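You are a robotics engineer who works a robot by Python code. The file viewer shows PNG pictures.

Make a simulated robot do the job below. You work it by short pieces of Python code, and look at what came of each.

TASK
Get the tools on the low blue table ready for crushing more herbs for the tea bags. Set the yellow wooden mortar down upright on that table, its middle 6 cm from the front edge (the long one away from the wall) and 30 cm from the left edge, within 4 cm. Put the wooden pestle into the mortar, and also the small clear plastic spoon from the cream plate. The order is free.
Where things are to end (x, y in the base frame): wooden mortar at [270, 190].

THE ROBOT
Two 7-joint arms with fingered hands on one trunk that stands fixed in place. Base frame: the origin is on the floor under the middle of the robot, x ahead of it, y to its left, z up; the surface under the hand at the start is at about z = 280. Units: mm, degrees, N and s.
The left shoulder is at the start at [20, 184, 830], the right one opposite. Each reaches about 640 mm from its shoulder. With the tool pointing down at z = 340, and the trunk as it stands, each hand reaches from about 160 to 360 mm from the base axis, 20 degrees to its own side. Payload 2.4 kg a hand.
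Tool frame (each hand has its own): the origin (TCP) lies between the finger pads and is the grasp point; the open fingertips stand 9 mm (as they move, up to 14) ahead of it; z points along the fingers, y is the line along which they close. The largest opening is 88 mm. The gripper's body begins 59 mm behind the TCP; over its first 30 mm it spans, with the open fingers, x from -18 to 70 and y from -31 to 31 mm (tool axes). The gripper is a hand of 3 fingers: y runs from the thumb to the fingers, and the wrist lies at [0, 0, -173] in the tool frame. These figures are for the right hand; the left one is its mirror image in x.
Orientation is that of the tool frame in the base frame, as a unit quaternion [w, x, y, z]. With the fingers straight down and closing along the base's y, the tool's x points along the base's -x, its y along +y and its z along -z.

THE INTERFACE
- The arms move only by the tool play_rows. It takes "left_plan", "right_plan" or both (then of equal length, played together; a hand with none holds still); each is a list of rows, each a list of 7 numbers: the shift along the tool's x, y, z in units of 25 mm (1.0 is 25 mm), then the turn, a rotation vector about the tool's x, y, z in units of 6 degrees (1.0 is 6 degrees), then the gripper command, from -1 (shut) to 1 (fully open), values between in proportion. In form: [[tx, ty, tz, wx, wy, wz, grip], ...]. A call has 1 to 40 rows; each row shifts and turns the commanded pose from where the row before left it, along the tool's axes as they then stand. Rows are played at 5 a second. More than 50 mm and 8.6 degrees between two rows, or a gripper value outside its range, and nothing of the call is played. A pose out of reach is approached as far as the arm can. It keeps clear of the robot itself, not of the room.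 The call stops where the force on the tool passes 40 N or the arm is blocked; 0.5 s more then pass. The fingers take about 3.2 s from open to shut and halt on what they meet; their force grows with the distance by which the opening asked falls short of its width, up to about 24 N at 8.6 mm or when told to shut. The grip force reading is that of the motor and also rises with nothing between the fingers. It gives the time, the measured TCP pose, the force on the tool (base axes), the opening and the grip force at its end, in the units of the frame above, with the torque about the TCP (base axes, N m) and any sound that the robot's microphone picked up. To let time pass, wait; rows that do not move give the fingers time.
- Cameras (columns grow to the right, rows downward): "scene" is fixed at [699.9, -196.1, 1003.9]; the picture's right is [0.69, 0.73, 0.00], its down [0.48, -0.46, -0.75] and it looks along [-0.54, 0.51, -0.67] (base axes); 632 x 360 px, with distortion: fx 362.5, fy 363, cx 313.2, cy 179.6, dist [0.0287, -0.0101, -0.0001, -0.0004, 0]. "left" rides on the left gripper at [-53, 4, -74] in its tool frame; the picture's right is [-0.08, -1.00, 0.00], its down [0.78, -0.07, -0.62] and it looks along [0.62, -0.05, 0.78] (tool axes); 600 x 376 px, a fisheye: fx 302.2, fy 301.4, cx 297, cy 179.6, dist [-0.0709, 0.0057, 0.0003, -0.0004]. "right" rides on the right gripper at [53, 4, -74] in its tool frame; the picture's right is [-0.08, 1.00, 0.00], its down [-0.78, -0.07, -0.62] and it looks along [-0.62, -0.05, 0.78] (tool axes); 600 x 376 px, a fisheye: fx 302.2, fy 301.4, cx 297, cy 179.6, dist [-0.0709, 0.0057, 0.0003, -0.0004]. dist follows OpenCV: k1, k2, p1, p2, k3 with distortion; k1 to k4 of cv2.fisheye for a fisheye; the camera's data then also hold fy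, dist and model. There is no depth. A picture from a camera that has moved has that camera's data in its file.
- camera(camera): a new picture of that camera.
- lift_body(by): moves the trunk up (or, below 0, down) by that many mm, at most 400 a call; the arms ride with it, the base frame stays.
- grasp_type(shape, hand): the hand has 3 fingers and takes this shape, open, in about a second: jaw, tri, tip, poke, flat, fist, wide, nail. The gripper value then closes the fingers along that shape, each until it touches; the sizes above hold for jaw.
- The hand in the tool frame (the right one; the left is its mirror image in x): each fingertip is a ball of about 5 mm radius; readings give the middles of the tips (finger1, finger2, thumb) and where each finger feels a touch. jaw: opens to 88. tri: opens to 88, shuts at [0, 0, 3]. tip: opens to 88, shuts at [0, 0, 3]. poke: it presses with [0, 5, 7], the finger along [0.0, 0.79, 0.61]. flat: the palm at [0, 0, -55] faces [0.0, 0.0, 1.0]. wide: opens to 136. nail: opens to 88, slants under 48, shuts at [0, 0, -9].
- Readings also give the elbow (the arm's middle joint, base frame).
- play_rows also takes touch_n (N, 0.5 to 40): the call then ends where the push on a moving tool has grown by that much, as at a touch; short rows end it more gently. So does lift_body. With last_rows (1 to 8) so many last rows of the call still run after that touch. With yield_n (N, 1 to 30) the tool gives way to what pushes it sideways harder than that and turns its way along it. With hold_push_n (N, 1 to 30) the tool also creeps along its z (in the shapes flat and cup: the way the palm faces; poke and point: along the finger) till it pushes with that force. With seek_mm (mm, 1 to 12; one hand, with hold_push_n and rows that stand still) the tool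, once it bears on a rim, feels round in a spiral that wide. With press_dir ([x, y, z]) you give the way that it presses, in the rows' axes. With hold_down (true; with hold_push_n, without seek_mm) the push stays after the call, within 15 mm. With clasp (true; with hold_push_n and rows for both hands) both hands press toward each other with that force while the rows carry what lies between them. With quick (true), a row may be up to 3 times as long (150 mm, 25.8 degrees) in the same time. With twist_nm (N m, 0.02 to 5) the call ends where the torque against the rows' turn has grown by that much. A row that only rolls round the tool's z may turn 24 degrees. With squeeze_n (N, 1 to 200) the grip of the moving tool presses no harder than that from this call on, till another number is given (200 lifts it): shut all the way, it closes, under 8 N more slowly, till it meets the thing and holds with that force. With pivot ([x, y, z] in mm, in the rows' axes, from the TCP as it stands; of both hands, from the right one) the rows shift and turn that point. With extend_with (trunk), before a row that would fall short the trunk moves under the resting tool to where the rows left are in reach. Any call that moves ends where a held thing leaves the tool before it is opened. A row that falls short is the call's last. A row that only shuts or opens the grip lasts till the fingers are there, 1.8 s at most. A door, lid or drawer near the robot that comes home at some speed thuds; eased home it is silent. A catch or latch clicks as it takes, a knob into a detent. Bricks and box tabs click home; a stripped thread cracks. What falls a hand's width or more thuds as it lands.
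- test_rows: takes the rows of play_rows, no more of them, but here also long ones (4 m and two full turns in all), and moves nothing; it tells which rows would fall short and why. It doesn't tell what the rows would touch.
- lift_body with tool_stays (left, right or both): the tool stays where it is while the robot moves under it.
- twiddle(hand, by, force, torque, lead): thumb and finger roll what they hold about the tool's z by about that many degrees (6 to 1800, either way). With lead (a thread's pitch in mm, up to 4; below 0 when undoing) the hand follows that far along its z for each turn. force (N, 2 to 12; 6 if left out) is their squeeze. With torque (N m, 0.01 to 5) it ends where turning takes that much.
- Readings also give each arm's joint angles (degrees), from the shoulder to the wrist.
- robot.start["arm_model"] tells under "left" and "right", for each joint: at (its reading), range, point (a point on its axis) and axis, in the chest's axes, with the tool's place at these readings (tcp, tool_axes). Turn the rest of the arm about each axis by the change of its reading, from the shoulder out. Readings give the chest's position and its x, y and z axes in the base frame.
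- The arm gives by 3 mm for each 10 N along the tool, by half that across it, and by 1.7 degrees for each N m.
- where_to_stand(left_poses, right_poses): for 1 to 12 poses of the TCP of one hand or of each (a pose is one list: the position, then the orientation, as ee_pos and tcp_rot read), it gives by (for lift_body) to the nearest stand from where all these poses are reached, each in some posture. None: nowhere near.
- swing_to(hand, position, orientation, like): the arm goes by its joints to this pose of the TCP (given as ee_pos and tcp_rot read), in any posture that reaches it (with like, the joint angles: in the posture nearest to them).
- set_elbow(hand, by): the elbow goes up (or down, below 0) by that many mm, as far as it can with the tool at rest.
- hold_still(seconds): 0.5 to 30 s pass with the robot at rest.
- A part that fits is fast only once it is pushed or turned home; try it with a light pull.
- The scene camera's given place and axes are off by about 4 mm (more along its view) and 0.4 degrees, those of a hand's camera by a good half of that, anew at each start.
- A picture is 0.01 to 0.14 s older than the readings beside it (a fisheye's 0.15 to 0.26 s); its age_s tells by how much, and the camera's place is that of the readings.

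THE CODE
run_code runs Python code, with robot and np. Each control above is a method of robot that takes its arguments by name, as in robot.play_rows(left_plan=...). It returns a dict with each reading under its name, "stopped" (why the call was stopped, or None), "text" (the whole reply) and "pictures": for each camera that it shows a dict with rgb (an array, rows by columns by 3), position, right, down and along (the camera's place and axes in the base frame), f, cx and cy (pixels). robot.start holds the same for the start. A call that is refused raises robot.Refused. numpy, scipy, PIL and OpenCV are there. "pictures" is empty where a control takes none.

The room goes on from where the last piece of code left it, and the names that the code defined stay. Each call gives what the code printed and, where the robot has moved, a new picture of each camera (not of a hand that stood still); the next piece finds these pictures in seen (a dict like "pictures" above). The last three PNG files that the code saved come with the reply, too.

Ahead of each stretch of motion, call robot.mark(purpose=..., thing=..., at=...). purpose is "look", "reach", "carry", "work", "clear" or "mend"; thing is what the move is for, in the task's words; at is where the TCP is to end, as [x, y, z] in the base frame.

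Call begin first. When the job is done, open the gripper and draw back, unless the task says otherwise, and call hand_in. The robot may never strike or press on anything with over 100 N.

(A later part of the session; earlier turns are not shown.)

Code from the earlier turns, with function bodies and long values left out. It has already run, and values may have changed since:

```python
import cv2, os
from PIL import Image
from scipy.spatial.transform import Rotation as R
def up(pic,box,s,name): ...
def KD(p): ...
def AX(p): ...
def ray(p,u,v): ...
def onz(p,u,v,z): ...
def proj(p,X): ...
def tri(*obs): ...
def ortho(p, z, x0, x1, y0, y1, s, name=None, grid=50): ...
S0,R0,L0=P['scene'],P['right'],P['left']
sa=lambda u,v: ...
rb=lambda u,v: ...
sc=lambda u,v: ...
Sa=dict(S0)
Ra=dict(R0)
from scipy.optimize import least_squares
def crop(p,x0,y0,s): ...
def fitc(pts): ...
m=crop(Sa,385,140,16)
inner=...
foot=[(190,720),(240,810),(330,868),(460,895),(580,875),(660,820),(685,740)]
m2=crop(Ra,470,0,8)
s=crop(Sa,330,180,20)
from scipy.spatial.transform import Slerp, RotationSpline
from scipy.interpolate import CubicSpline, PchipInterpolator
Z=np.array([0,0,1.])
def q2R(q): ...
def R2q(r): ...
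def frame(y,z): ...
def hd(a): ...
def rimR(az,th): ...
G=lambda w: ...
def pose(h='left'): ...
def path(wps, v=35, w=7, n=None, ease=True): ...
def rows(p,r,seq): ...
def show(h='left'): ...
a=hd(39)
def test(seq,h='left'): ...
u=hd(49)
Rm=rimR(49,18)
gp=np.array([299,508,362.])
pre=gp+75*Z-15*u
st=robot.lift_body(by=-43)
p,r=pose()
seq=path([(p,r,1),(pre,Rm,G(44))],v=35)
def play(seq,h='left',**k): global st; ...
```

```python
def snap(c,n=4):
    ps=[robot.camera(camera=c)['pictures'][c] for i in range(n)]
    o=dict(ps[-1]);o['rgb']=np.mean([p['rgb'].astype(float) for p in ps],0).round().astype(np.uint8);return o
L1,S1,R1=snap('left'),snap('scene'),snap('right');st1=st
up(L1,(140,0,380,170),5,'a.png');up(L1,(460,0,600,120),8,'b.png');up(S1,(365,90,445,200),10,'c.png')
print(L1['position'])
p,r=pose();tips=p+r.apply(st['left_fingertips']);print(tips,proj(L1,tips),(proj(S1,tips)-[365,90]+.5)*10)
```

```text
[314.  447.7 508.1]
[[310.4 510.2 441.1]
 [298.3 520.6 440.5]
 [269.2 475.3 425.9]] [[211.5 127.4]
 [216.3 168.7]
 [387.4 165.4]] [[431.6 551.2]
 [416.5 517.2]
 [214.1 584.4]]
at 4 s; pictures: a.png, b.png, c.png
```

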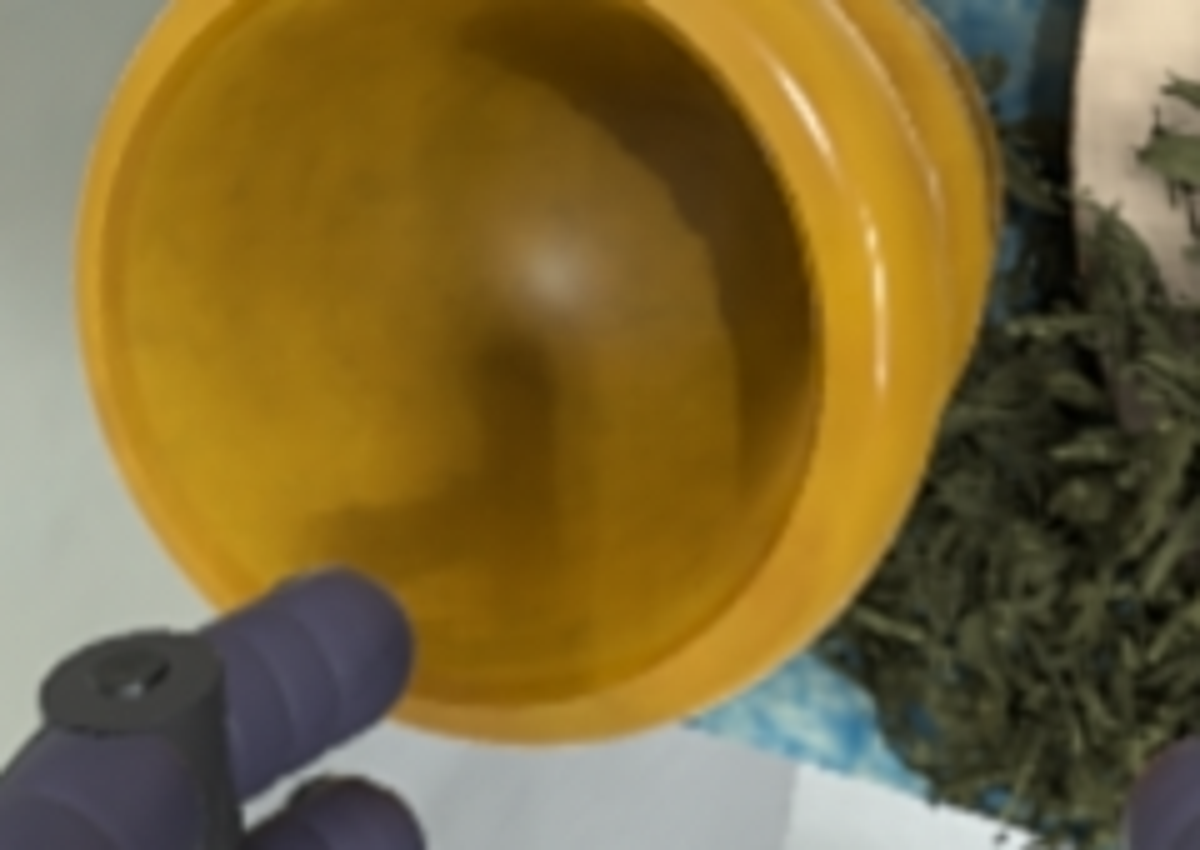

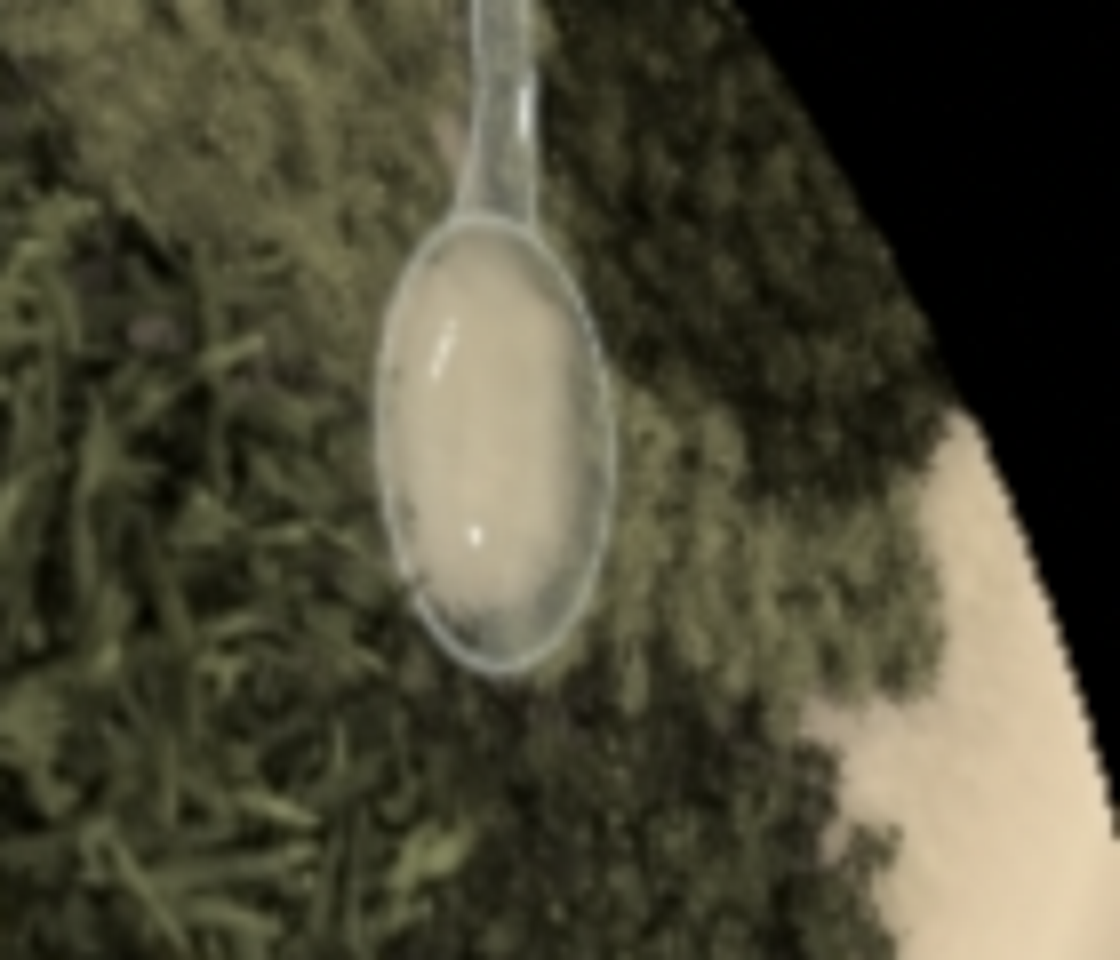

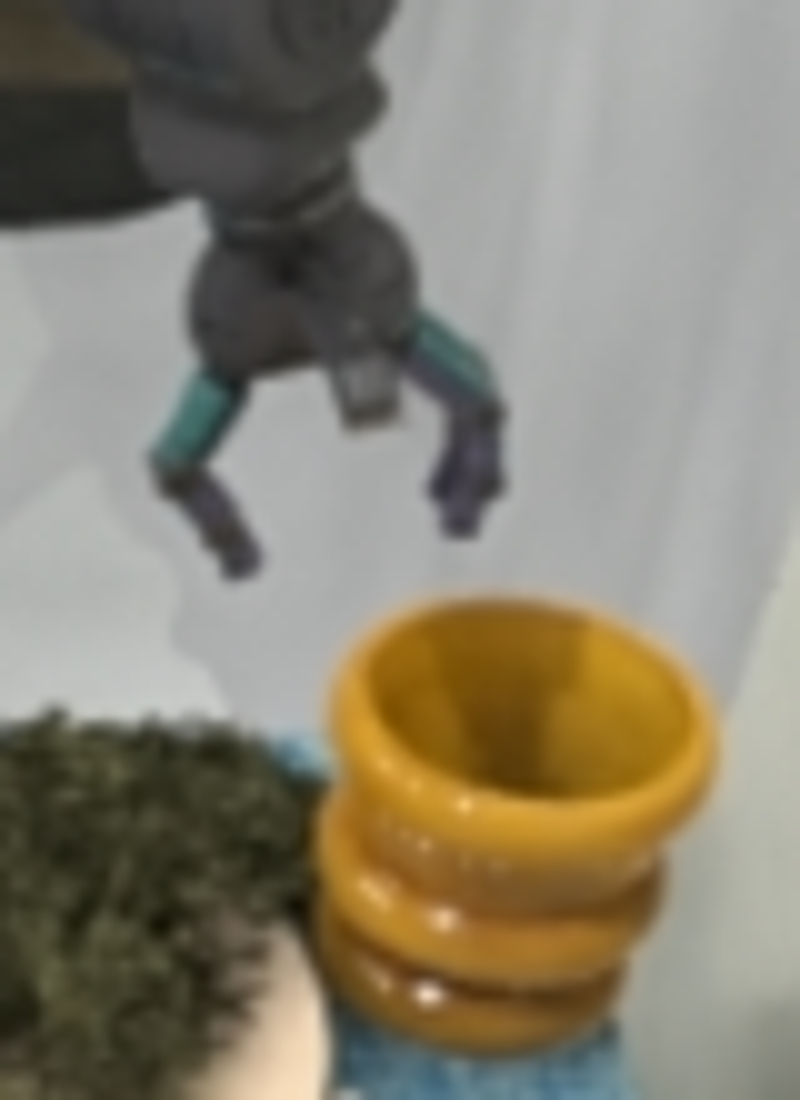

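```python
for p_,c in ((S0,'S'),(Sa,'S'),(S1,'S'),(R0,'R'),(Ra,'R'),(R1,'R'),(L0,'L'),(L1,'L')): p_['cam']=c
cal={c:np.zeros(6) for c in 'SRL'}
def fix(p,cal_=None):
    c=(cal_ or cal)[p['cam']];A=AX(p);o=dict(p);o['position']=p['position']+A@c[:3]
    A2=A@R.from_rotvec(np.radians(c[3:])).as_matrix();o['right'],o['down'],o['along']=A2.T;return o
def tipsof(s,h): return np.array(s[h+'_ee_pos'])+q2R(s[h+'_tcp_rot']).apply(s[h+'_fingertips'])
la,lb,s1=crop(L1,140,0,5),crop(L1,460,0,8),crop(S1,365,90,10)
t1=tipsof(st1,'left');tl0=tipsof(robot.start,'left');tr0=tipsof(robot.start,'right');tr1=tipsof(st1,'right')
print(proj(S0,tl0),proj(S0,tr0),proj(S1,tr1),proj(R0,tr0),proj(L0,tl0))
def mosaic(items,name,w=30,s=10,cols=4):
    ims=[]
    for p,u_,v_ in items:
        x0,y0=int(round(u_))-w//2,int(round(v_))-w//2
        im=np.array(Image.fromarray(p['rgb']).crop((x0,y0,x0+w,y0+w)).resize((w*s,w*s),Image.BICUBIC))
        im=(255*(im/255.)**.7).astype(np.uint8)
        cv2.drawMarker(im,(int((u_-x0+.5)*s),int((v_-y0+.5)*s)),(255,0,0),0,12,1);cv2.putText(im,'%.1f %.1f'%(u_,v_),(3,14),0,.5,(255,255,0),1);ims.append(im)
    while len(ims)%cols: ims.append(ims[0]*0)
    Image.fromarray(np.vstack([np.hstack(ims[i:i+cols]) for i in range(0,len(ims),cols)])).save(name)
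items=[(S0,tl0[2]),(S0,tr0[2]),(S1,tr1[2]),(S1,t1[2]),(R1,tr1[0]),(R1,tr1[2]),(L1,t1[0]),(L1,t1[2]),(L1,t1[1]),(L0,tl0[0]),(L0,tl0[2]),(S1,t1[0])]
pred=[(p,*proj(p,X)[0]) for p,X in items]
mosaic(pred,'a.png',w=44,s=7)
up(R1,(220,0,600,200),3,'b.png')
```

```text
[[356.3  40.2]
 [351.6  38.6]
 [325.9  50.3]] [[281.4 176.3]
 [287.6 180.3]
 [237.1 206.7]] [[282.7 194.4]
 [288.6 198.5]
 [240.6 225.1]] [[445.  124.8]
 [439.4 165.7]
 [154.6 170.6]] [[150.1 130.6]
 [157.9 169. ]
 [442.9 169.6]]
at 4 s; pictures: a.png, b.png
```

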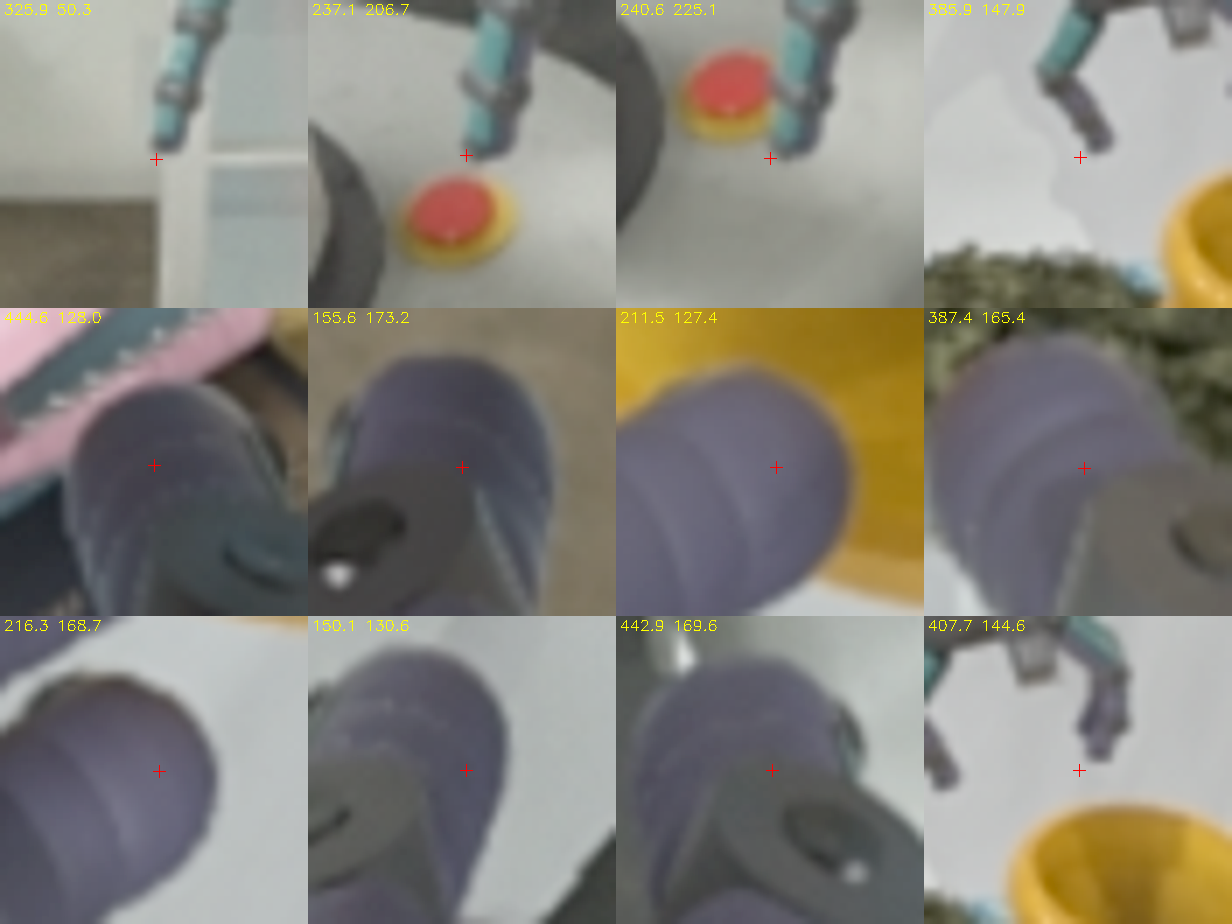

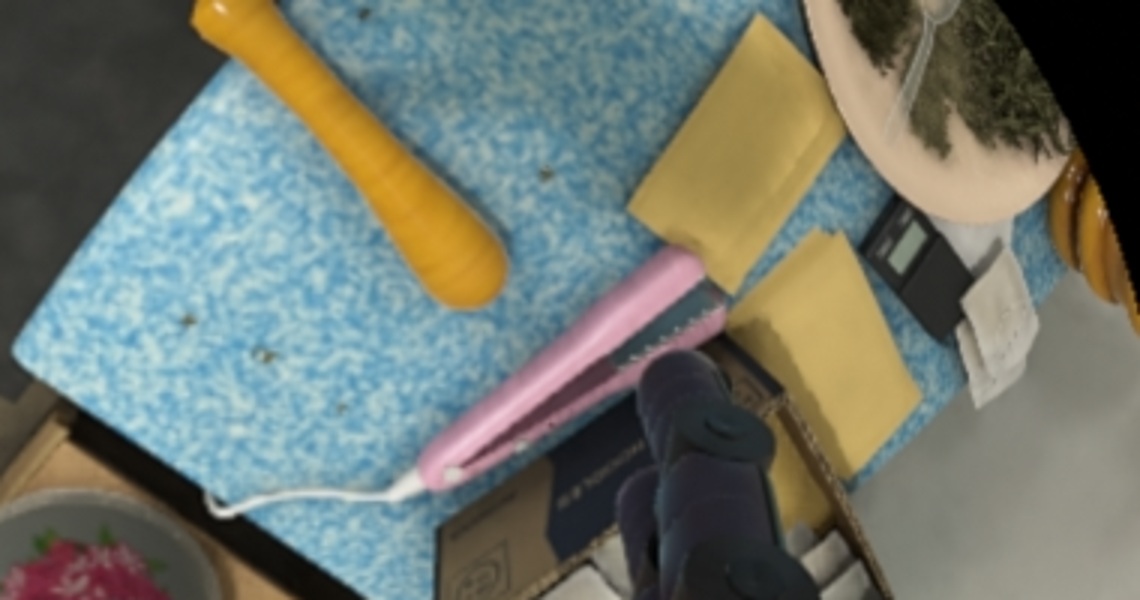

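```python
off=[(1.6,-2.7),(2.7,-2.4),(2.7,-2.6),(2.7,-2.5),(2.2,1.5),(-2,-2.5),(-4.2,0),(-5.5,-3.5),(-5.3,0.5),(-7.5,-3.5),(-3,-2.5),(3,-3.2)]
known=[(p,u_+o[0],v_+o[1],X) for (p,u_,v_),o,(_,X) in zip(pred,off,items)]
r1=crop(R1,220,0,3)
feats=[[sa(422,483),rb(712,3),r1(757,14)],[sa(475,659),rb(594,180),r1(627,210)],
 [sa(340,978),rb(262,316),r1(264,355)],[sa(252,995),rb(191,281),r1(189,320)],[sa(406,690),rb(517,149),r1(546,174)],[sa(197,692),rb(349,7),r1(365,13)],[sa(440,977),r1(342,407)],
 [sa(221,160),(L0,345,79),(L1,554,239.5)],
 [s(497,425),lb(487,217),r1(930,22)],[s(350,185),lb(495,672)],[sc(716,675),m2(297,580),r1(905,246)]]
flat=list(range(8))
def ba():
    X0=np.array([tri(*f)[0] for f in feats])
    def res(q):
        c={k:q[6*i:6*i+6] for i,k in enumerate('SRL')};X=q[19:].reshape(-1,3);o=[]
        o+=list(c['S']/[4,4,6,.4,.4,.4])+list(c['R']/[2.2,2.2,3,.22,.22,.22])+list(c['L']/[2.2,2.2,3,.22,.22,.22])
        for p,u_,v_,Xk in known: o+=list((proj(fix(p,c),Xk)[0]-[u_,v_])/(.7 if p['cam']=='S' else 2.5))
        for f,x in zip(feats,X):
            for p,u_,v_ in f: o+=list((proj(fix(p,c),x)[0]-[u_,v_])/(.4 if p['cam']=='S' else .8))
        o+=list((X[flat,2]-q[18])/1.)
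        return np.array(o)
    r=least_squares(res,np.r_[np.zeros(18),282,X0.ravel()],loss='soft_l1')
    for i,k in enumerate('SRL'): cal[k]=r.x[6*i:6*i+6]
    print({k:v.round(2).tolist() for k,v in cal.items()},'table',r.x[18],'max res',np.abs(r.fun).max());return r.x[19:].reshape(-1,3)
print(ba())
F=lambda o:(fix(o[0]),o[1],o[2])
innerL=[(205,5),(135,100),(100,270),(125,450),(200,585),(430,697),(540,702),(660,665),(770,550),(820,400),(810,240),(750,100),(660,10)]
for z in (365,370,375,380): print(z,fitc([onz(*F(la(*q)),z) for q in innerL]),fitc([onz(*F(m(*q)),z) for q in inner]))
outL=[(148,5),(95,130),(77,280),(95,430),(150,545),(215,610),(420,730),(540,745),(680,722),(800,650),(880,560)]
for z in (360,365,370): print(z,fitc([onz(*F(la(*q)),z) for q in outL]))
print(fitc([onz(*F(m(*q)),285) for q in foot]))
```

```text
{'S': [-0.53, 2.4, -0.25, -0.23, -0.39, 0.42], 'R': [0.32, 0.1, 0.8, 0.12, 0.16, -0.2], 'L': [1.36, 0.18, 0.4, -0.25, 0.18, -0.02]} table 279.76714317539063 max res 1.9435050681780552
[[280.7 263.5 279.7]
 [376.5 203.  280.6]
 [442.7  47.8 279.8]
 [423.1  17.2 279.8]
 [363.8 166.3 279.6]
 [297.6  94.1 280. ]
 [470.3  78.8 279.2]
 [  8.4 363.8 279.4]
 [258.  363.8 289.4]
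 [216.2 382.4 291.1]
 [378.4 366.5 287.4]]
365 (array([330.8, 546.2,  49.4]), np.float64(2.3)) (array([321.7, 550.3,  43.6]), np.float64(0.8))
370 (array([330.2, 542.7,  47.7]), np.float64(2.3)) (array([324.7, 544.4,  43.2]), np.float64(0.8))
375 (array([329.6, 539.3,  45.9]), np.float64(2.2)) (array([327.7, 538.6,  42.9]), np.float64(0.8))
380 (array([328.9, 535.8,  44.2]), np.float64(2.1)) (array([330.7, 532.7,  42.6]), np.float64(0.8))
360 (array([330.6, 545.8,  58.5]), np.float64(1.9))
365 (array([330. , 542.4,  56.6]), np.float64(1.8))
370 (array([329.4, 539.1,  54.6]), np.float64(1.8))
(array([329.6, 533.9,  44. ]), np.float64(0.8))
at 4 s; pictures: none, as the robot has not moved
```

```python
mc0=np.array([329.5,536,0]);gp=mc0-44.5*u+360*Z
robot.mark(purpose='reach',thing='wooden mortar',at=gp.tolist())
p,r=pose()
seq=path([(p,r,G(44)),(gp+35*Z,Rm,G(38)),(gp,Rm,G(34))],v=16)
print(test(seq));play(seq)
print(st['text'])
```

```text
every row is in reach
left fingertips at the last pose, as now bent (base frame): [[326.0, 518.0, 366.0], [314.0, 528.0, 366.0], [285.0, 483.0, 350.0]]
stopped None t 6.2
  ee_pos [302.5, 503.3, 360.4]
  tcp_rot [0.055, 0.346, 0.925, 0.148]
  ft_force [-0.1, -0.9, 0.0]
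  ft_torque [0.02, 0.01, 0.01]
  gripper_width 34.6
  grip_force 0.0
  fingertips [[-8.1, 21.8, 3.0], [8.7, 21.9, 3.4], [0.1, -22.8, 3.1]]
  joint angles [63.1, 37.3, -6.9, 33.1, 45.7, -22.3, -20.0]
  elbow [175.4, 332.0, 679.7]
  {} [0.0, 830.0]
clock: 6.2
left_ee_pos: [302.5, 503.3, 360.4]
left_tcp_rot: [0.055, 0.346, 0.925, 0.148]
left_ft_force: [-0.1, -0.9, 0.0]
left_ft_torque: [0.02, 0.01, 0.01]
left_gripper_width: 34.6
left_grip_force: 0.0
left_shape: jaw
left_fingertips: [[-8.1, 21.8, 3.0], [8.7, 21.9, 3.4], [0.1, -22.8, 3.1]]
left_joint angles: [63.1, 37.3, -6.9, 33.1, 45.7, -22.3, -20.0]
left_elbow: [175.4, 332.0, 679.7]
right_ee_pos: [323.4, 42.2, 546.2]
right_tcp_rot: [0.0, -0.002, 1.0, 0.0]
right_ft_force: [-0.3, -0.1, -0.1]
right_ft_torque: [0.02, -0.03, 0.03]
right_gripper_width: 88.1
right_grip_force: 0.0
right_shape: jaw
right_fingertips: [[8.7, 48.5, 4.1], [-7.3, 49.1, 3.4], [-0.3, -50.5, 3.0]]
right_joint angles: [110.0, -11.5, 45.2, 80.7, -54.4, -49.6, -19.6]
right_elbow: [243.8, -118.1, 846.7]
left joints allow a turn about the tool's z of: [190.0, -200.0]
trunk travel left (down, up): [0.0, 830.0]
chest position: [-1.0, -0.2, 789.6]
chest axes: [[1.0, 0.0, -0.0003], [0.0, 1.0, -0.0001], [0.0003, 0.0001, 1.0]]
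at 6 s; pictures: scene, left
```

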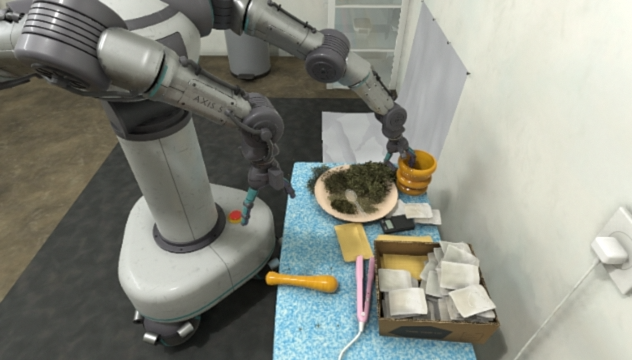

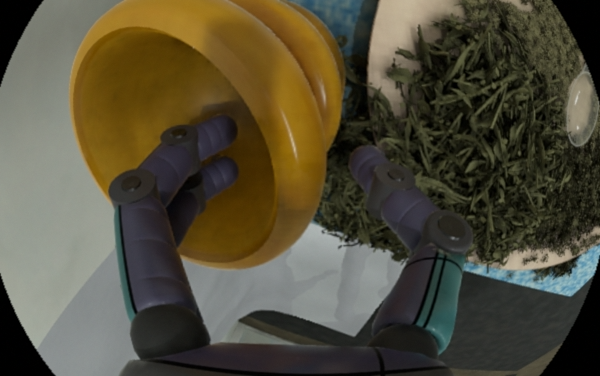

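```python
def snap(c,n=4):
    ps=[robot.camera(camera=c)['pictures'][c] for i in range(n)]
    o=dict(ps[-1]);o['rgb']=np.mean([p['rgb'].astype(float) for p in ps],0).round().astype(np.uint8);o['cam']=c[0].upper();return o
L2=snap('left')
cmd={'left':(np.array([302.8,503.5,361.2]),Rm),'right':pose('right')}
def test(seq,h='left'):
    return robot.test_rows(**{h+'_plan':rows(*cmd[h],seq)})['text']
def play(seq,h='left',**k):
    global st
    st=robot.play_rows(**{h+'_plan':rows(*cmd[h],seq)},**k)
    cmd[h]=pose(h) if st['stopped'] else (seq[-1][0],seq[-1][1])
    print('stopped',st['stopped']);print('\n'.join(l for l in st['text'].split('\n') if not l.startswith(('right_' if h=='left' else 'left_','chest'))))
play([(*cmd['left'],g) for g in (G(24),G(16),G(8),-1,-1,-1,-1)])
L3=snap('left');S3=snap('scene');up(L3,(40,0,480,330),3,'a.png');up(S3,(365,110,455,210),10,'b.png')
```

```text
stopped stopped in row 3 (left hand): the force on the tool passed its limit at 79 N (the readings are from after the stop); the commanded pose is now the measured one
clock: 8.1
left_ee_pos: [309.5, 506.9, 367.1]
left_tcp_rot: [0.059, 0.346, 0.923, 0.159]
left_ft_force: [-0.1, -1.2, -0.1]
left_mean force: [0.58, 0.13, 0.8]
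left_ft_torque: [0.02, -0.04, 0.02]
left_gripper_width: 18.4
left_grip_force: 0.1
left_shape: jaw
left_fingertips: [[-7.5, 14.0, 4.0], [7.2, 14.9, 4.4], [0.0, -15.1, 3.8]]
left_joint angles: [63.7, 37.3, -7.3, 32.6, 45.5, -21.7, -19.6]
left_elbow: [177.6, 332.7, 681.6]
left joints allow a turn about the tool's z of: [190.0, -200.0]
trunk travel left (down, up): [-1.0, 829.0]
stops so far: 1, the hardest at 79 N
stopped in row 3 (left hand): the force on the tool passed its limit at 79 N (the readings are from after the stop); the commanded pose is now the measured one
at 8 s; hardest force stop 79 N; pictures: scene, left, a.png, b.png
```

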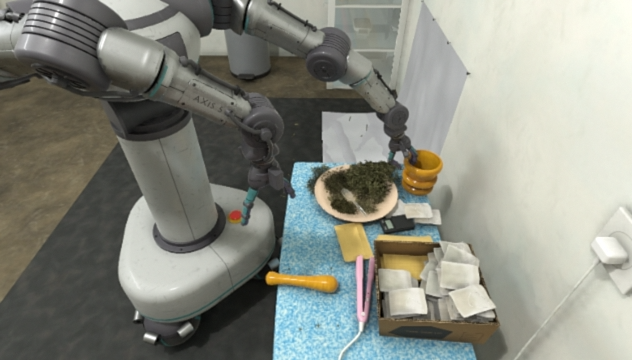

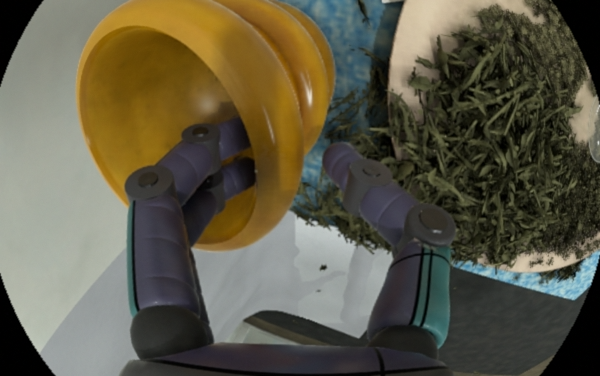

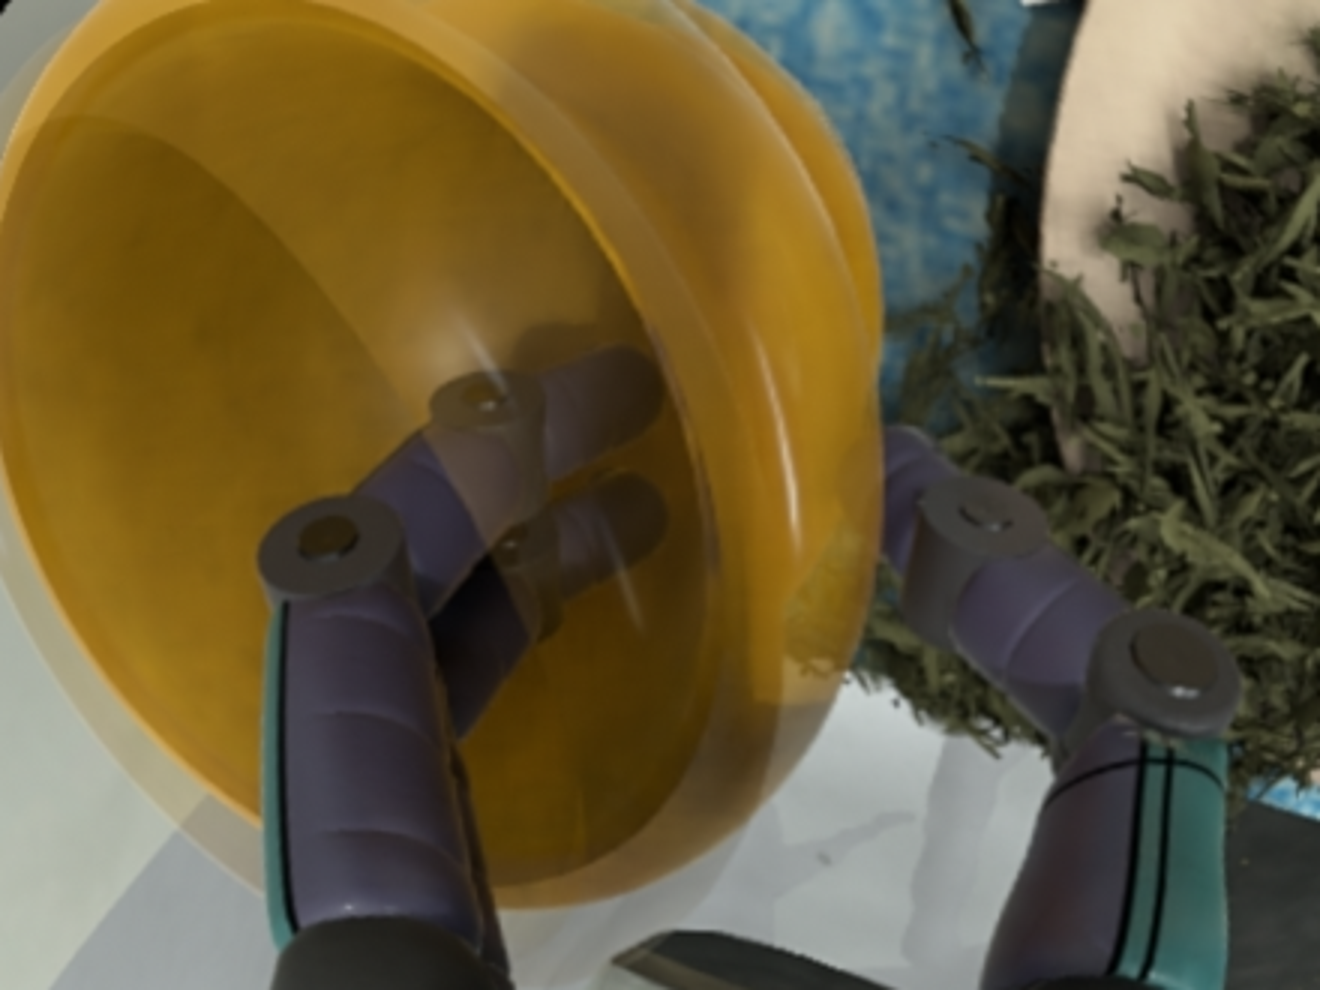

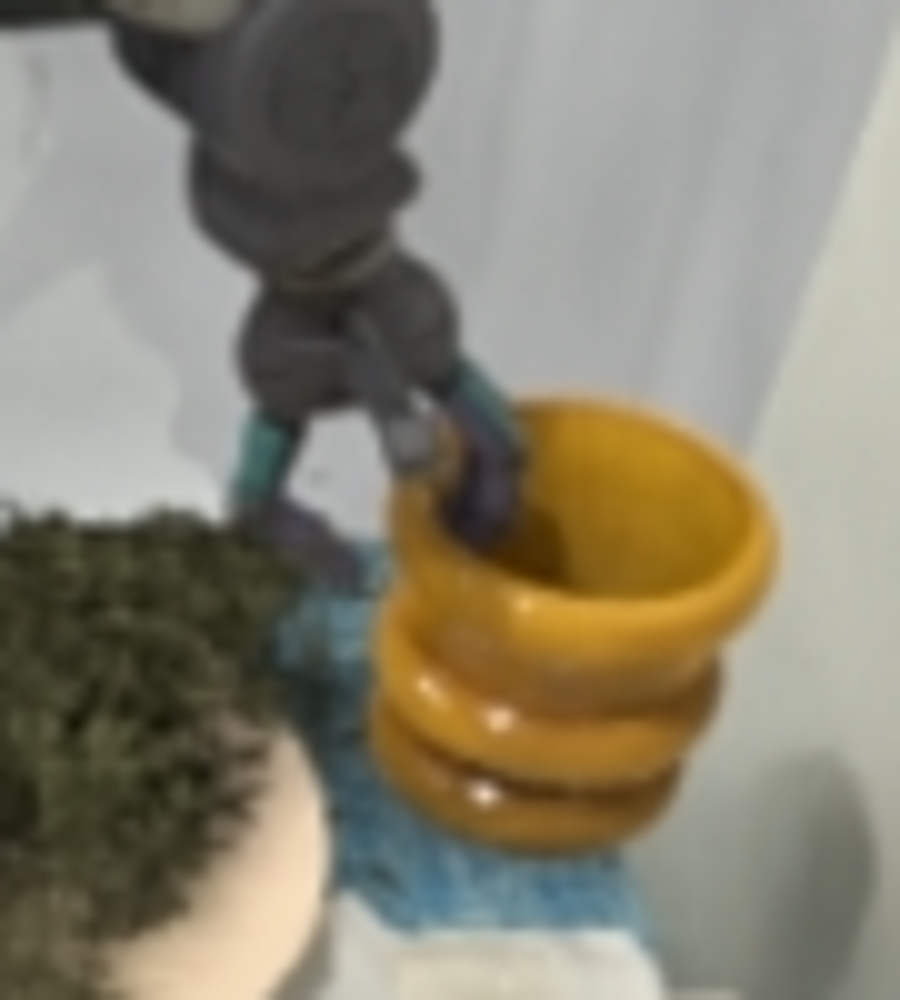

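```python
Ls=[snap('left',1) for i in range(4)]
print([np.abs(Ls[i]['rgb'].astype(float)-Ls[0]['rgb']).mean().round(2) for i in range(4)])
L3=snap('left');S3=snap('scene');R3=snap('right')
x=robot.camera(camera='scene');print(x['text'])
A_=np.hstack([np.array(Image.fromarray(p['rgb']).crop((295,130,455,240)).resize((800,550),Image.BICUBIC)) for p in (S1,S3)])
B_=np.hstack([np.array(Image.fromarray(p['rgb']).crop((440,0,600,110)).resize((800,550),Image.BICUBIC)) for p in (R1,R3)])
Image.fromarray(np.vstack([A_,B_])).save('a.png')
up(L3,(0,0,600,376),2,'b.png');up(L2,(0,0,600,376),2,'c.png')
```

```text
[np.float64(0.0), np.float64(7.25), np.float64(11.01), np.float64(8.21)]
taken
at 11 s; pictures: a.png, b.png, c.png
```

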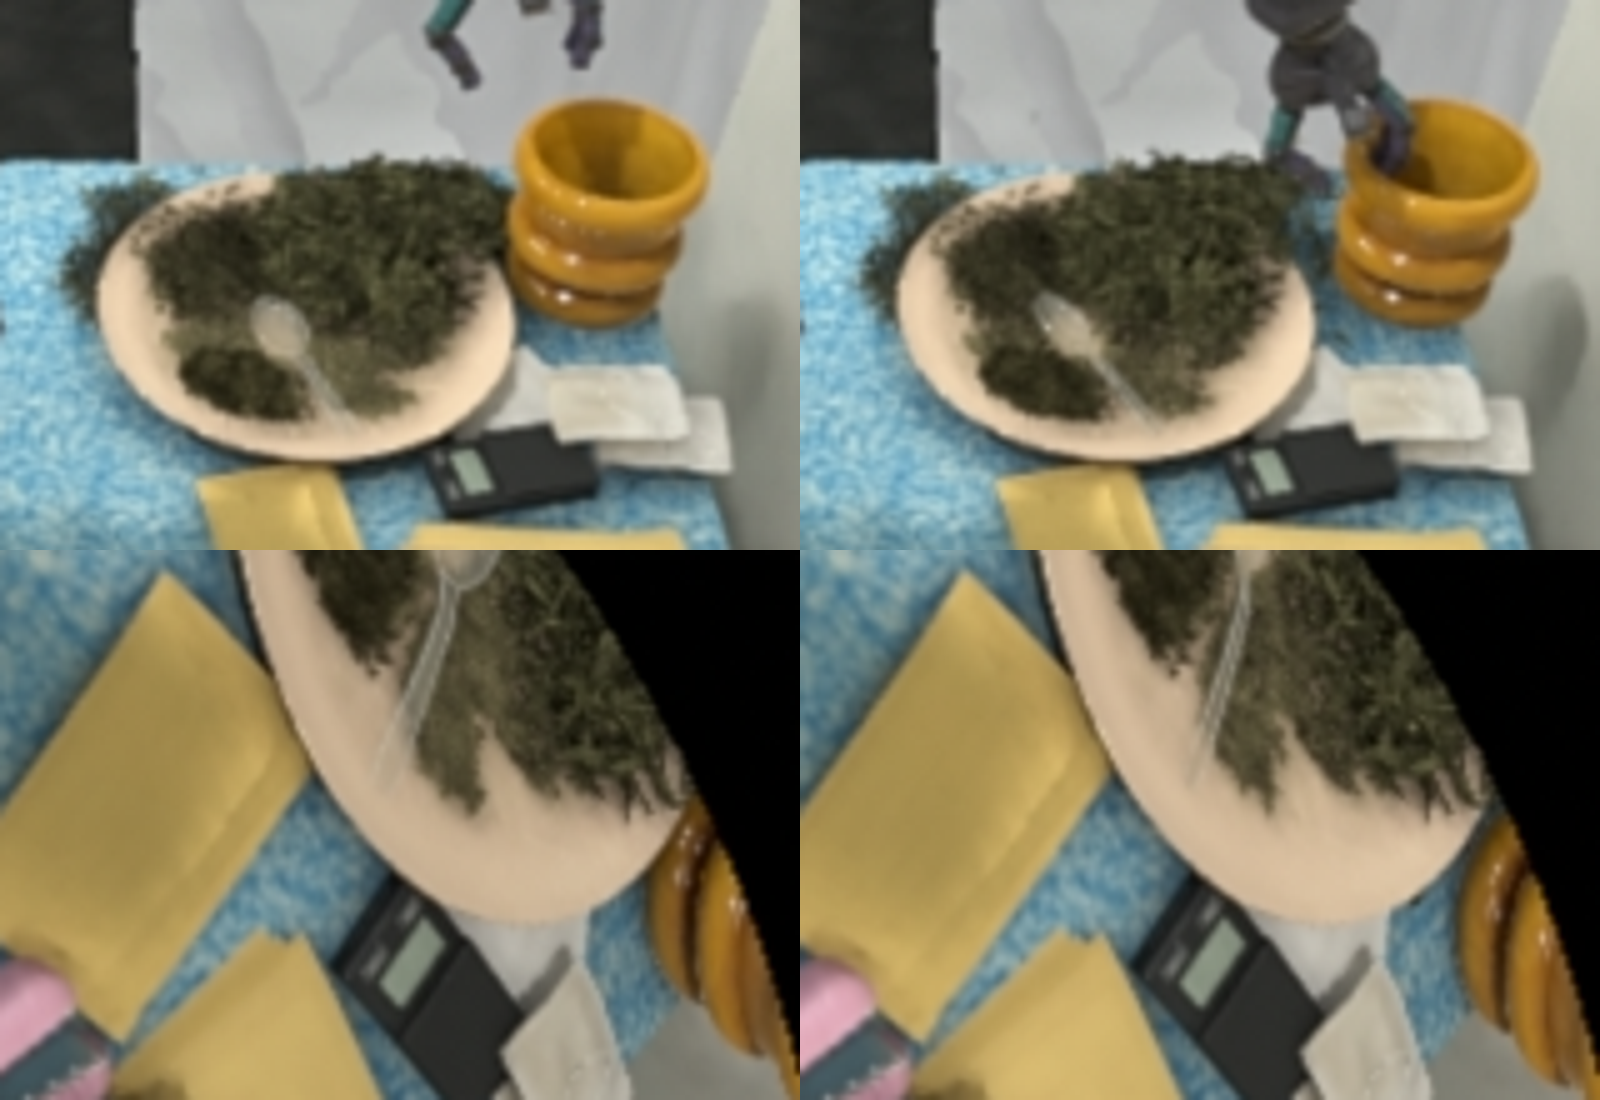

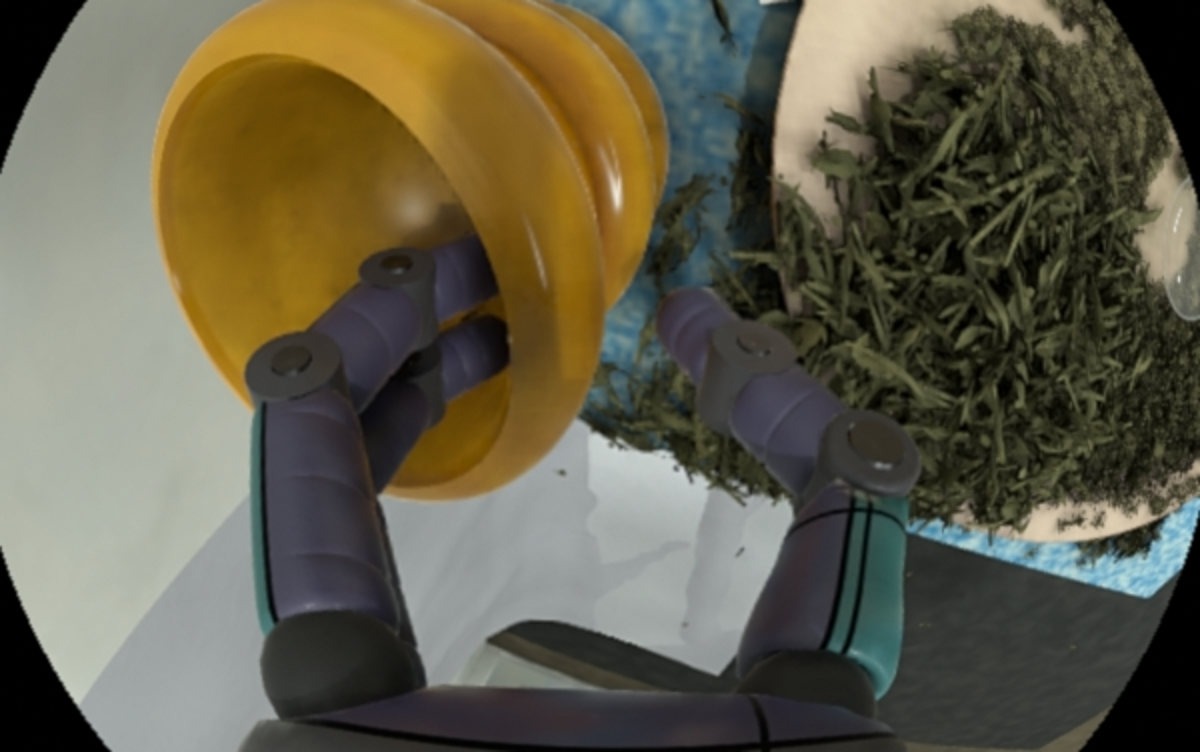

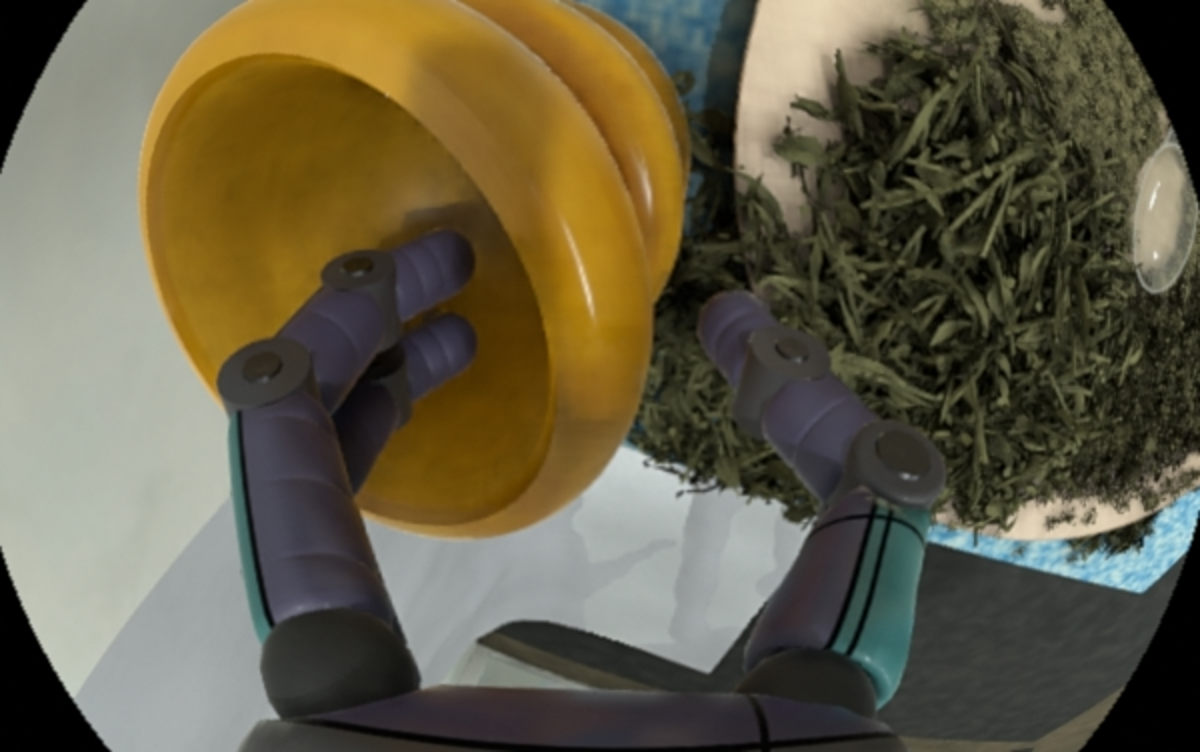

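```python
Lt=[snap('left',1) for i in range(4)]
print([np.abs(Lt[i]['rgb'].astype(float)-Lt[0]['rgb']).mean().round(2) for i in range(4)],[p['age_s'] for p in Ls+Lt],[p['position'] for p in Ls+Lt])
Image.fromarray(np.vstack([np.hstack([p['rgb'] for p in Ls[:2]]),np.hstack([p['rgb'] for p in Ls[2:]]),np.hstack([p['rgb'] for p in Lt[:2]])])).save('a.png')
up(S3,(390,140,455,205),16,'b.png')
```

```text
[np.float64(0.0), np.float64(1.49), np.float64(4.9), np.float64(5.29)] [0.204, 0.211, 0.208, 0.218, 0.23, 0.227, 0.203, 0.233] [array([334.8, 456.2, 438.9]), array([334.8, 456.2, 438.9]), array([334.8, 456.2, 438.9]), array([334.8, 456.2, 438.9]), array([334.8, 456.2, 438.9]), array([334.8, 456.2, 438.9]), array([334.8, 456.2, 438.9]), array([334.8, 456.2, 438.9])]
at 14 s; pictures: a.png, b.png
```

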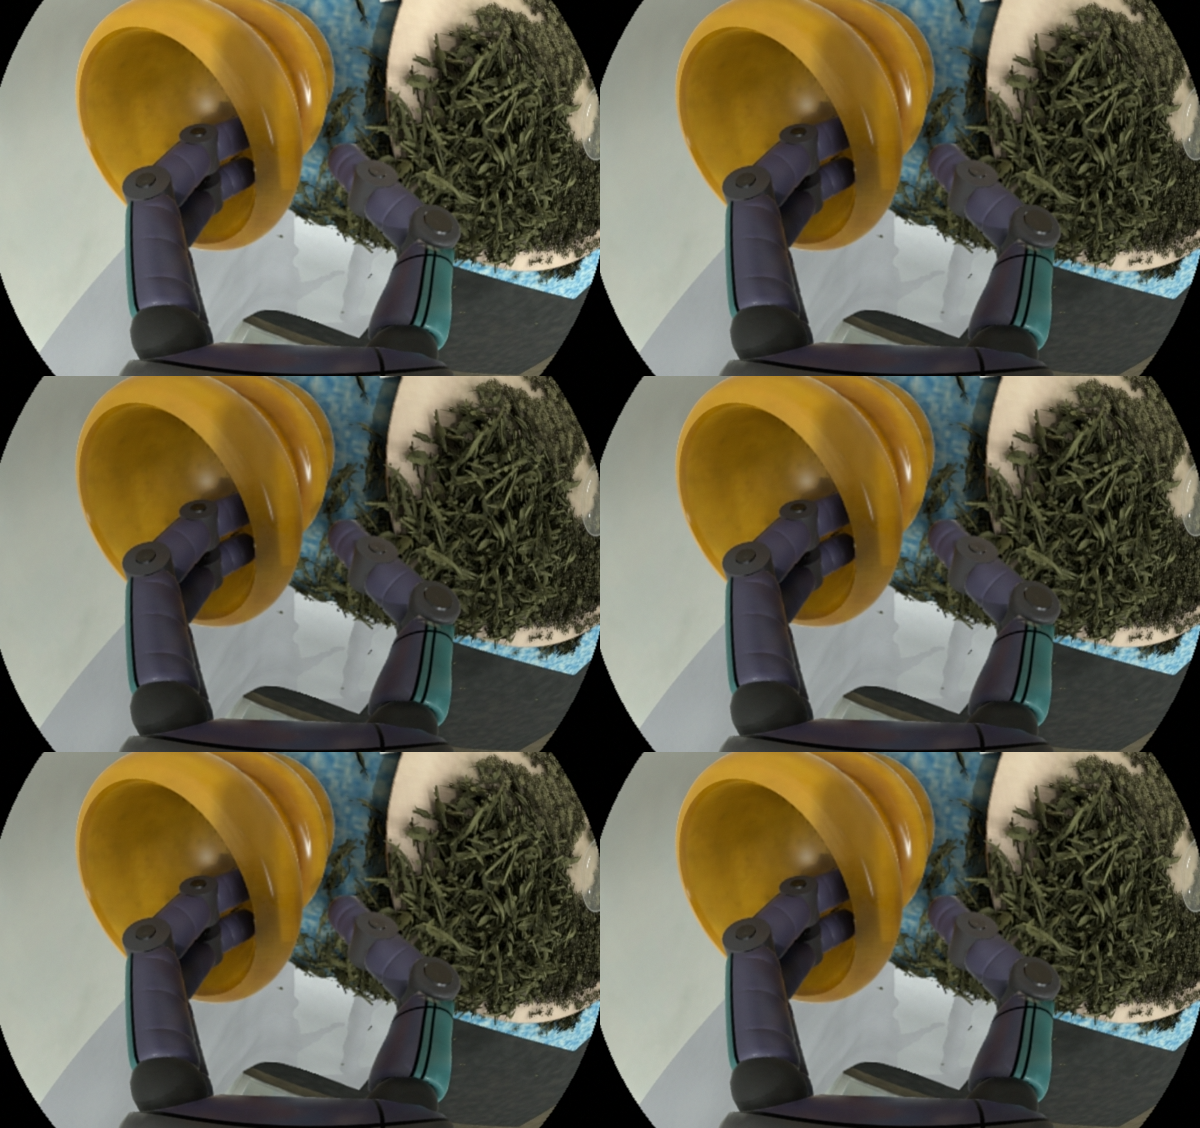

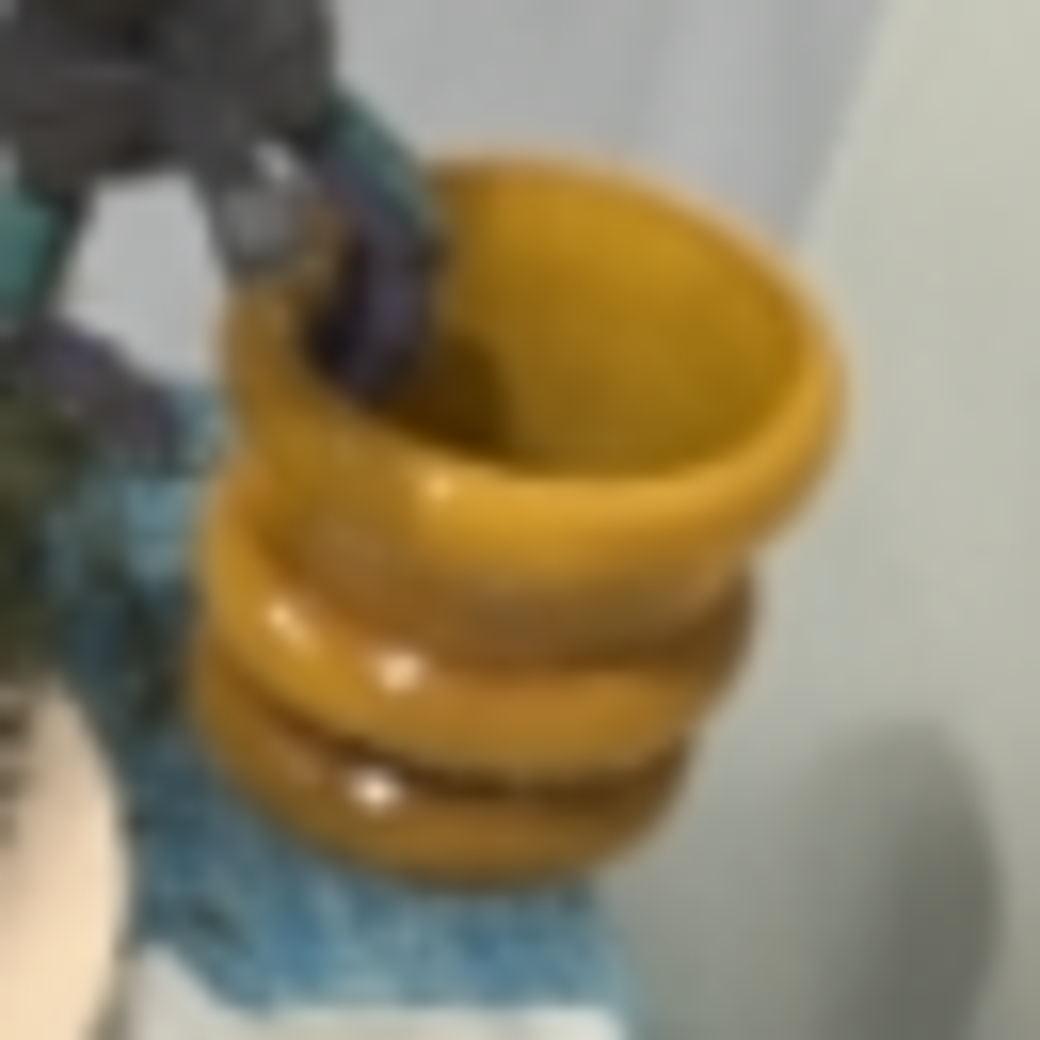

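```python
def fitring(obs,rad,c0,free_r=False):
    rays=[ray(*F(o)) for o in obs]
    def res(q):
        n=np.array([q[3],q[4],1.]);n/=np.linalg.norm(n);c=q[:3];o_=[]
        for o,d in rays:
            X=o+d*((c-o)@n)/(d@n);o_.append(np.linalg.norm(X-c)-(q[5] if free_r else rad))
        return o_
    r=least_squares(res,[*c0,0,0]+([rad] if free_r else []),x_scale=[1,1,1,.01,.01]+([1] if free_r else []))
    n=np.array([r.x[3],r.x[4],1.]);n/=np.linalg.norm(n)
    print('c',r.x[:3],'tilt',np.degrees(np.arccos(n[2])).round(1),'to az',np.degrees(np.arctan2(n[1],n[0])).round(0),'r',r.x[5:] ,'res',np.abs(r.fun).max().round(1));return r.x[:3],n
g_=crop(L3,40,0,3);l3=crop(L3,0,0,2);l2=crop(L2,0,0,2);m3=crop(S3,390,140,16)
gh=[(0,300),(50,130),(160,45),(300,10),(430,55),(560,170),(660,320),(712,500),(715,680),(660,810),(520,885),(250,815),(120,680),(40,520)]
in3=[(160,200),(172,120),(215,72),(280,55),(340,75),(400,120),(455,190),(495,270),(512,370),(500,440),(460,480),(420,487),(215,340),(180,275)]
in2=[(148,200),(160,125),(205,76),(280,54),(350,72),(420,120),(480,190),(525,270),(550,370),(545,450),(500,512),(440,526),(380,515),(210,380),(170,295)]
inS3=[(310,365),(400,438),(490,470),(600,480),(700,465),(770,420),(802,355),(762,270),(672,205),(572,175),(472,168)]
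c,n=fitring([g_(*q) for q in gh],43,[335,540,385]);print('foot',c-98*n)
fitring([l3(*q) for q in in3],43,[335,540,378])
fitring([l3(*q) for q in in3]+[m3(*q) for q in inS3],43,[335,540,378],True)
fitring([l2(*q) for q in in2],43,[335,540,378])
fitring([l2(*q) for q in in2]+[la(*q) for q in innerL]+[m(*q) for q in inner],43,[335,540,378],True)
print('back edge',onz(*F(m3(590,885)),280),onz(*F(m3(640,1000)),280), 'foot',fitc([onz(*F(m3(*q)),285) for q in [(195,700),(245,805),(340,868),(470,893),(590,875),(665,820),(695,750)]]))
# outer profile from the scene silhouette
for q in [(222,340),(228,400),(243,450),(203,530),(200,610),(192,680),(845,390),(820,490),(790,525),(750,560),(757,610),(735,670),(700,725),(693,770)]:
    o,d=ray(*F(m3(*q)));c2=np.array([340.5,547.7]);t=((c2-o[:2])@d[:2])/(d[:2]@d[:2]);X=o+t*d;print(q,np.linalg.norm(X[:2]-c2).round(1),X[2].round(0))
Rs=[]
import time
for i in range(6): Rs.append(snap('right',1));time.sleep(.13)
Image.fromarray(np.hstack([np.array(Image.fromarray(p['rgb']).crop((505,0,550,60)).resize((225,300),Image.BICUBIC)) for p in Rs])).save('a.png')
```

```text
c [337.8 526.7 403.4] tilt 10.3 to az -74.0 r [] res 1.8
foot [332.9 543.6 307. ]
c [339.1 542.2 380.9] tilt 3.0 to az 107.0 r [] res 1.2
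c [339.4 545.4 378.5] tilt 2.0 to az 107.0 r [44.2] res 1.8
c [329.  532.2 380.4] tilt 1.4 to az 44.0 r [] res 1.4
c [329.1 535.7 378.2] tilt 0.5 to az 83.0 r [44.1] res 4.6
back edge [380.6 534.5 280. ] [402.6 516.5 280. ] foot (array([340.4, 545.3,  43.8]), np.float64(1.1))
(222, 340) 51.9 361.0
(228, 400) 48.9 348.0
(243, 450) 44.6 337.0
(203, 530) 48.6 318.0
(200, 610) 46.3 299.0
(192, 680) 45.2 282.0
(845, 390) 49.4 378.0
(820, 490) 50.2 356.0
(790, 525) 47.1 347.0
(750, 560) 42.5 338.0
(757, 610) 45.9 327.0
(735, 670) 45.1 313.0
(700, 725) 42.1 299.0
(693, 770) 43.1 288.0
at 17 s; pictures: a.png
```

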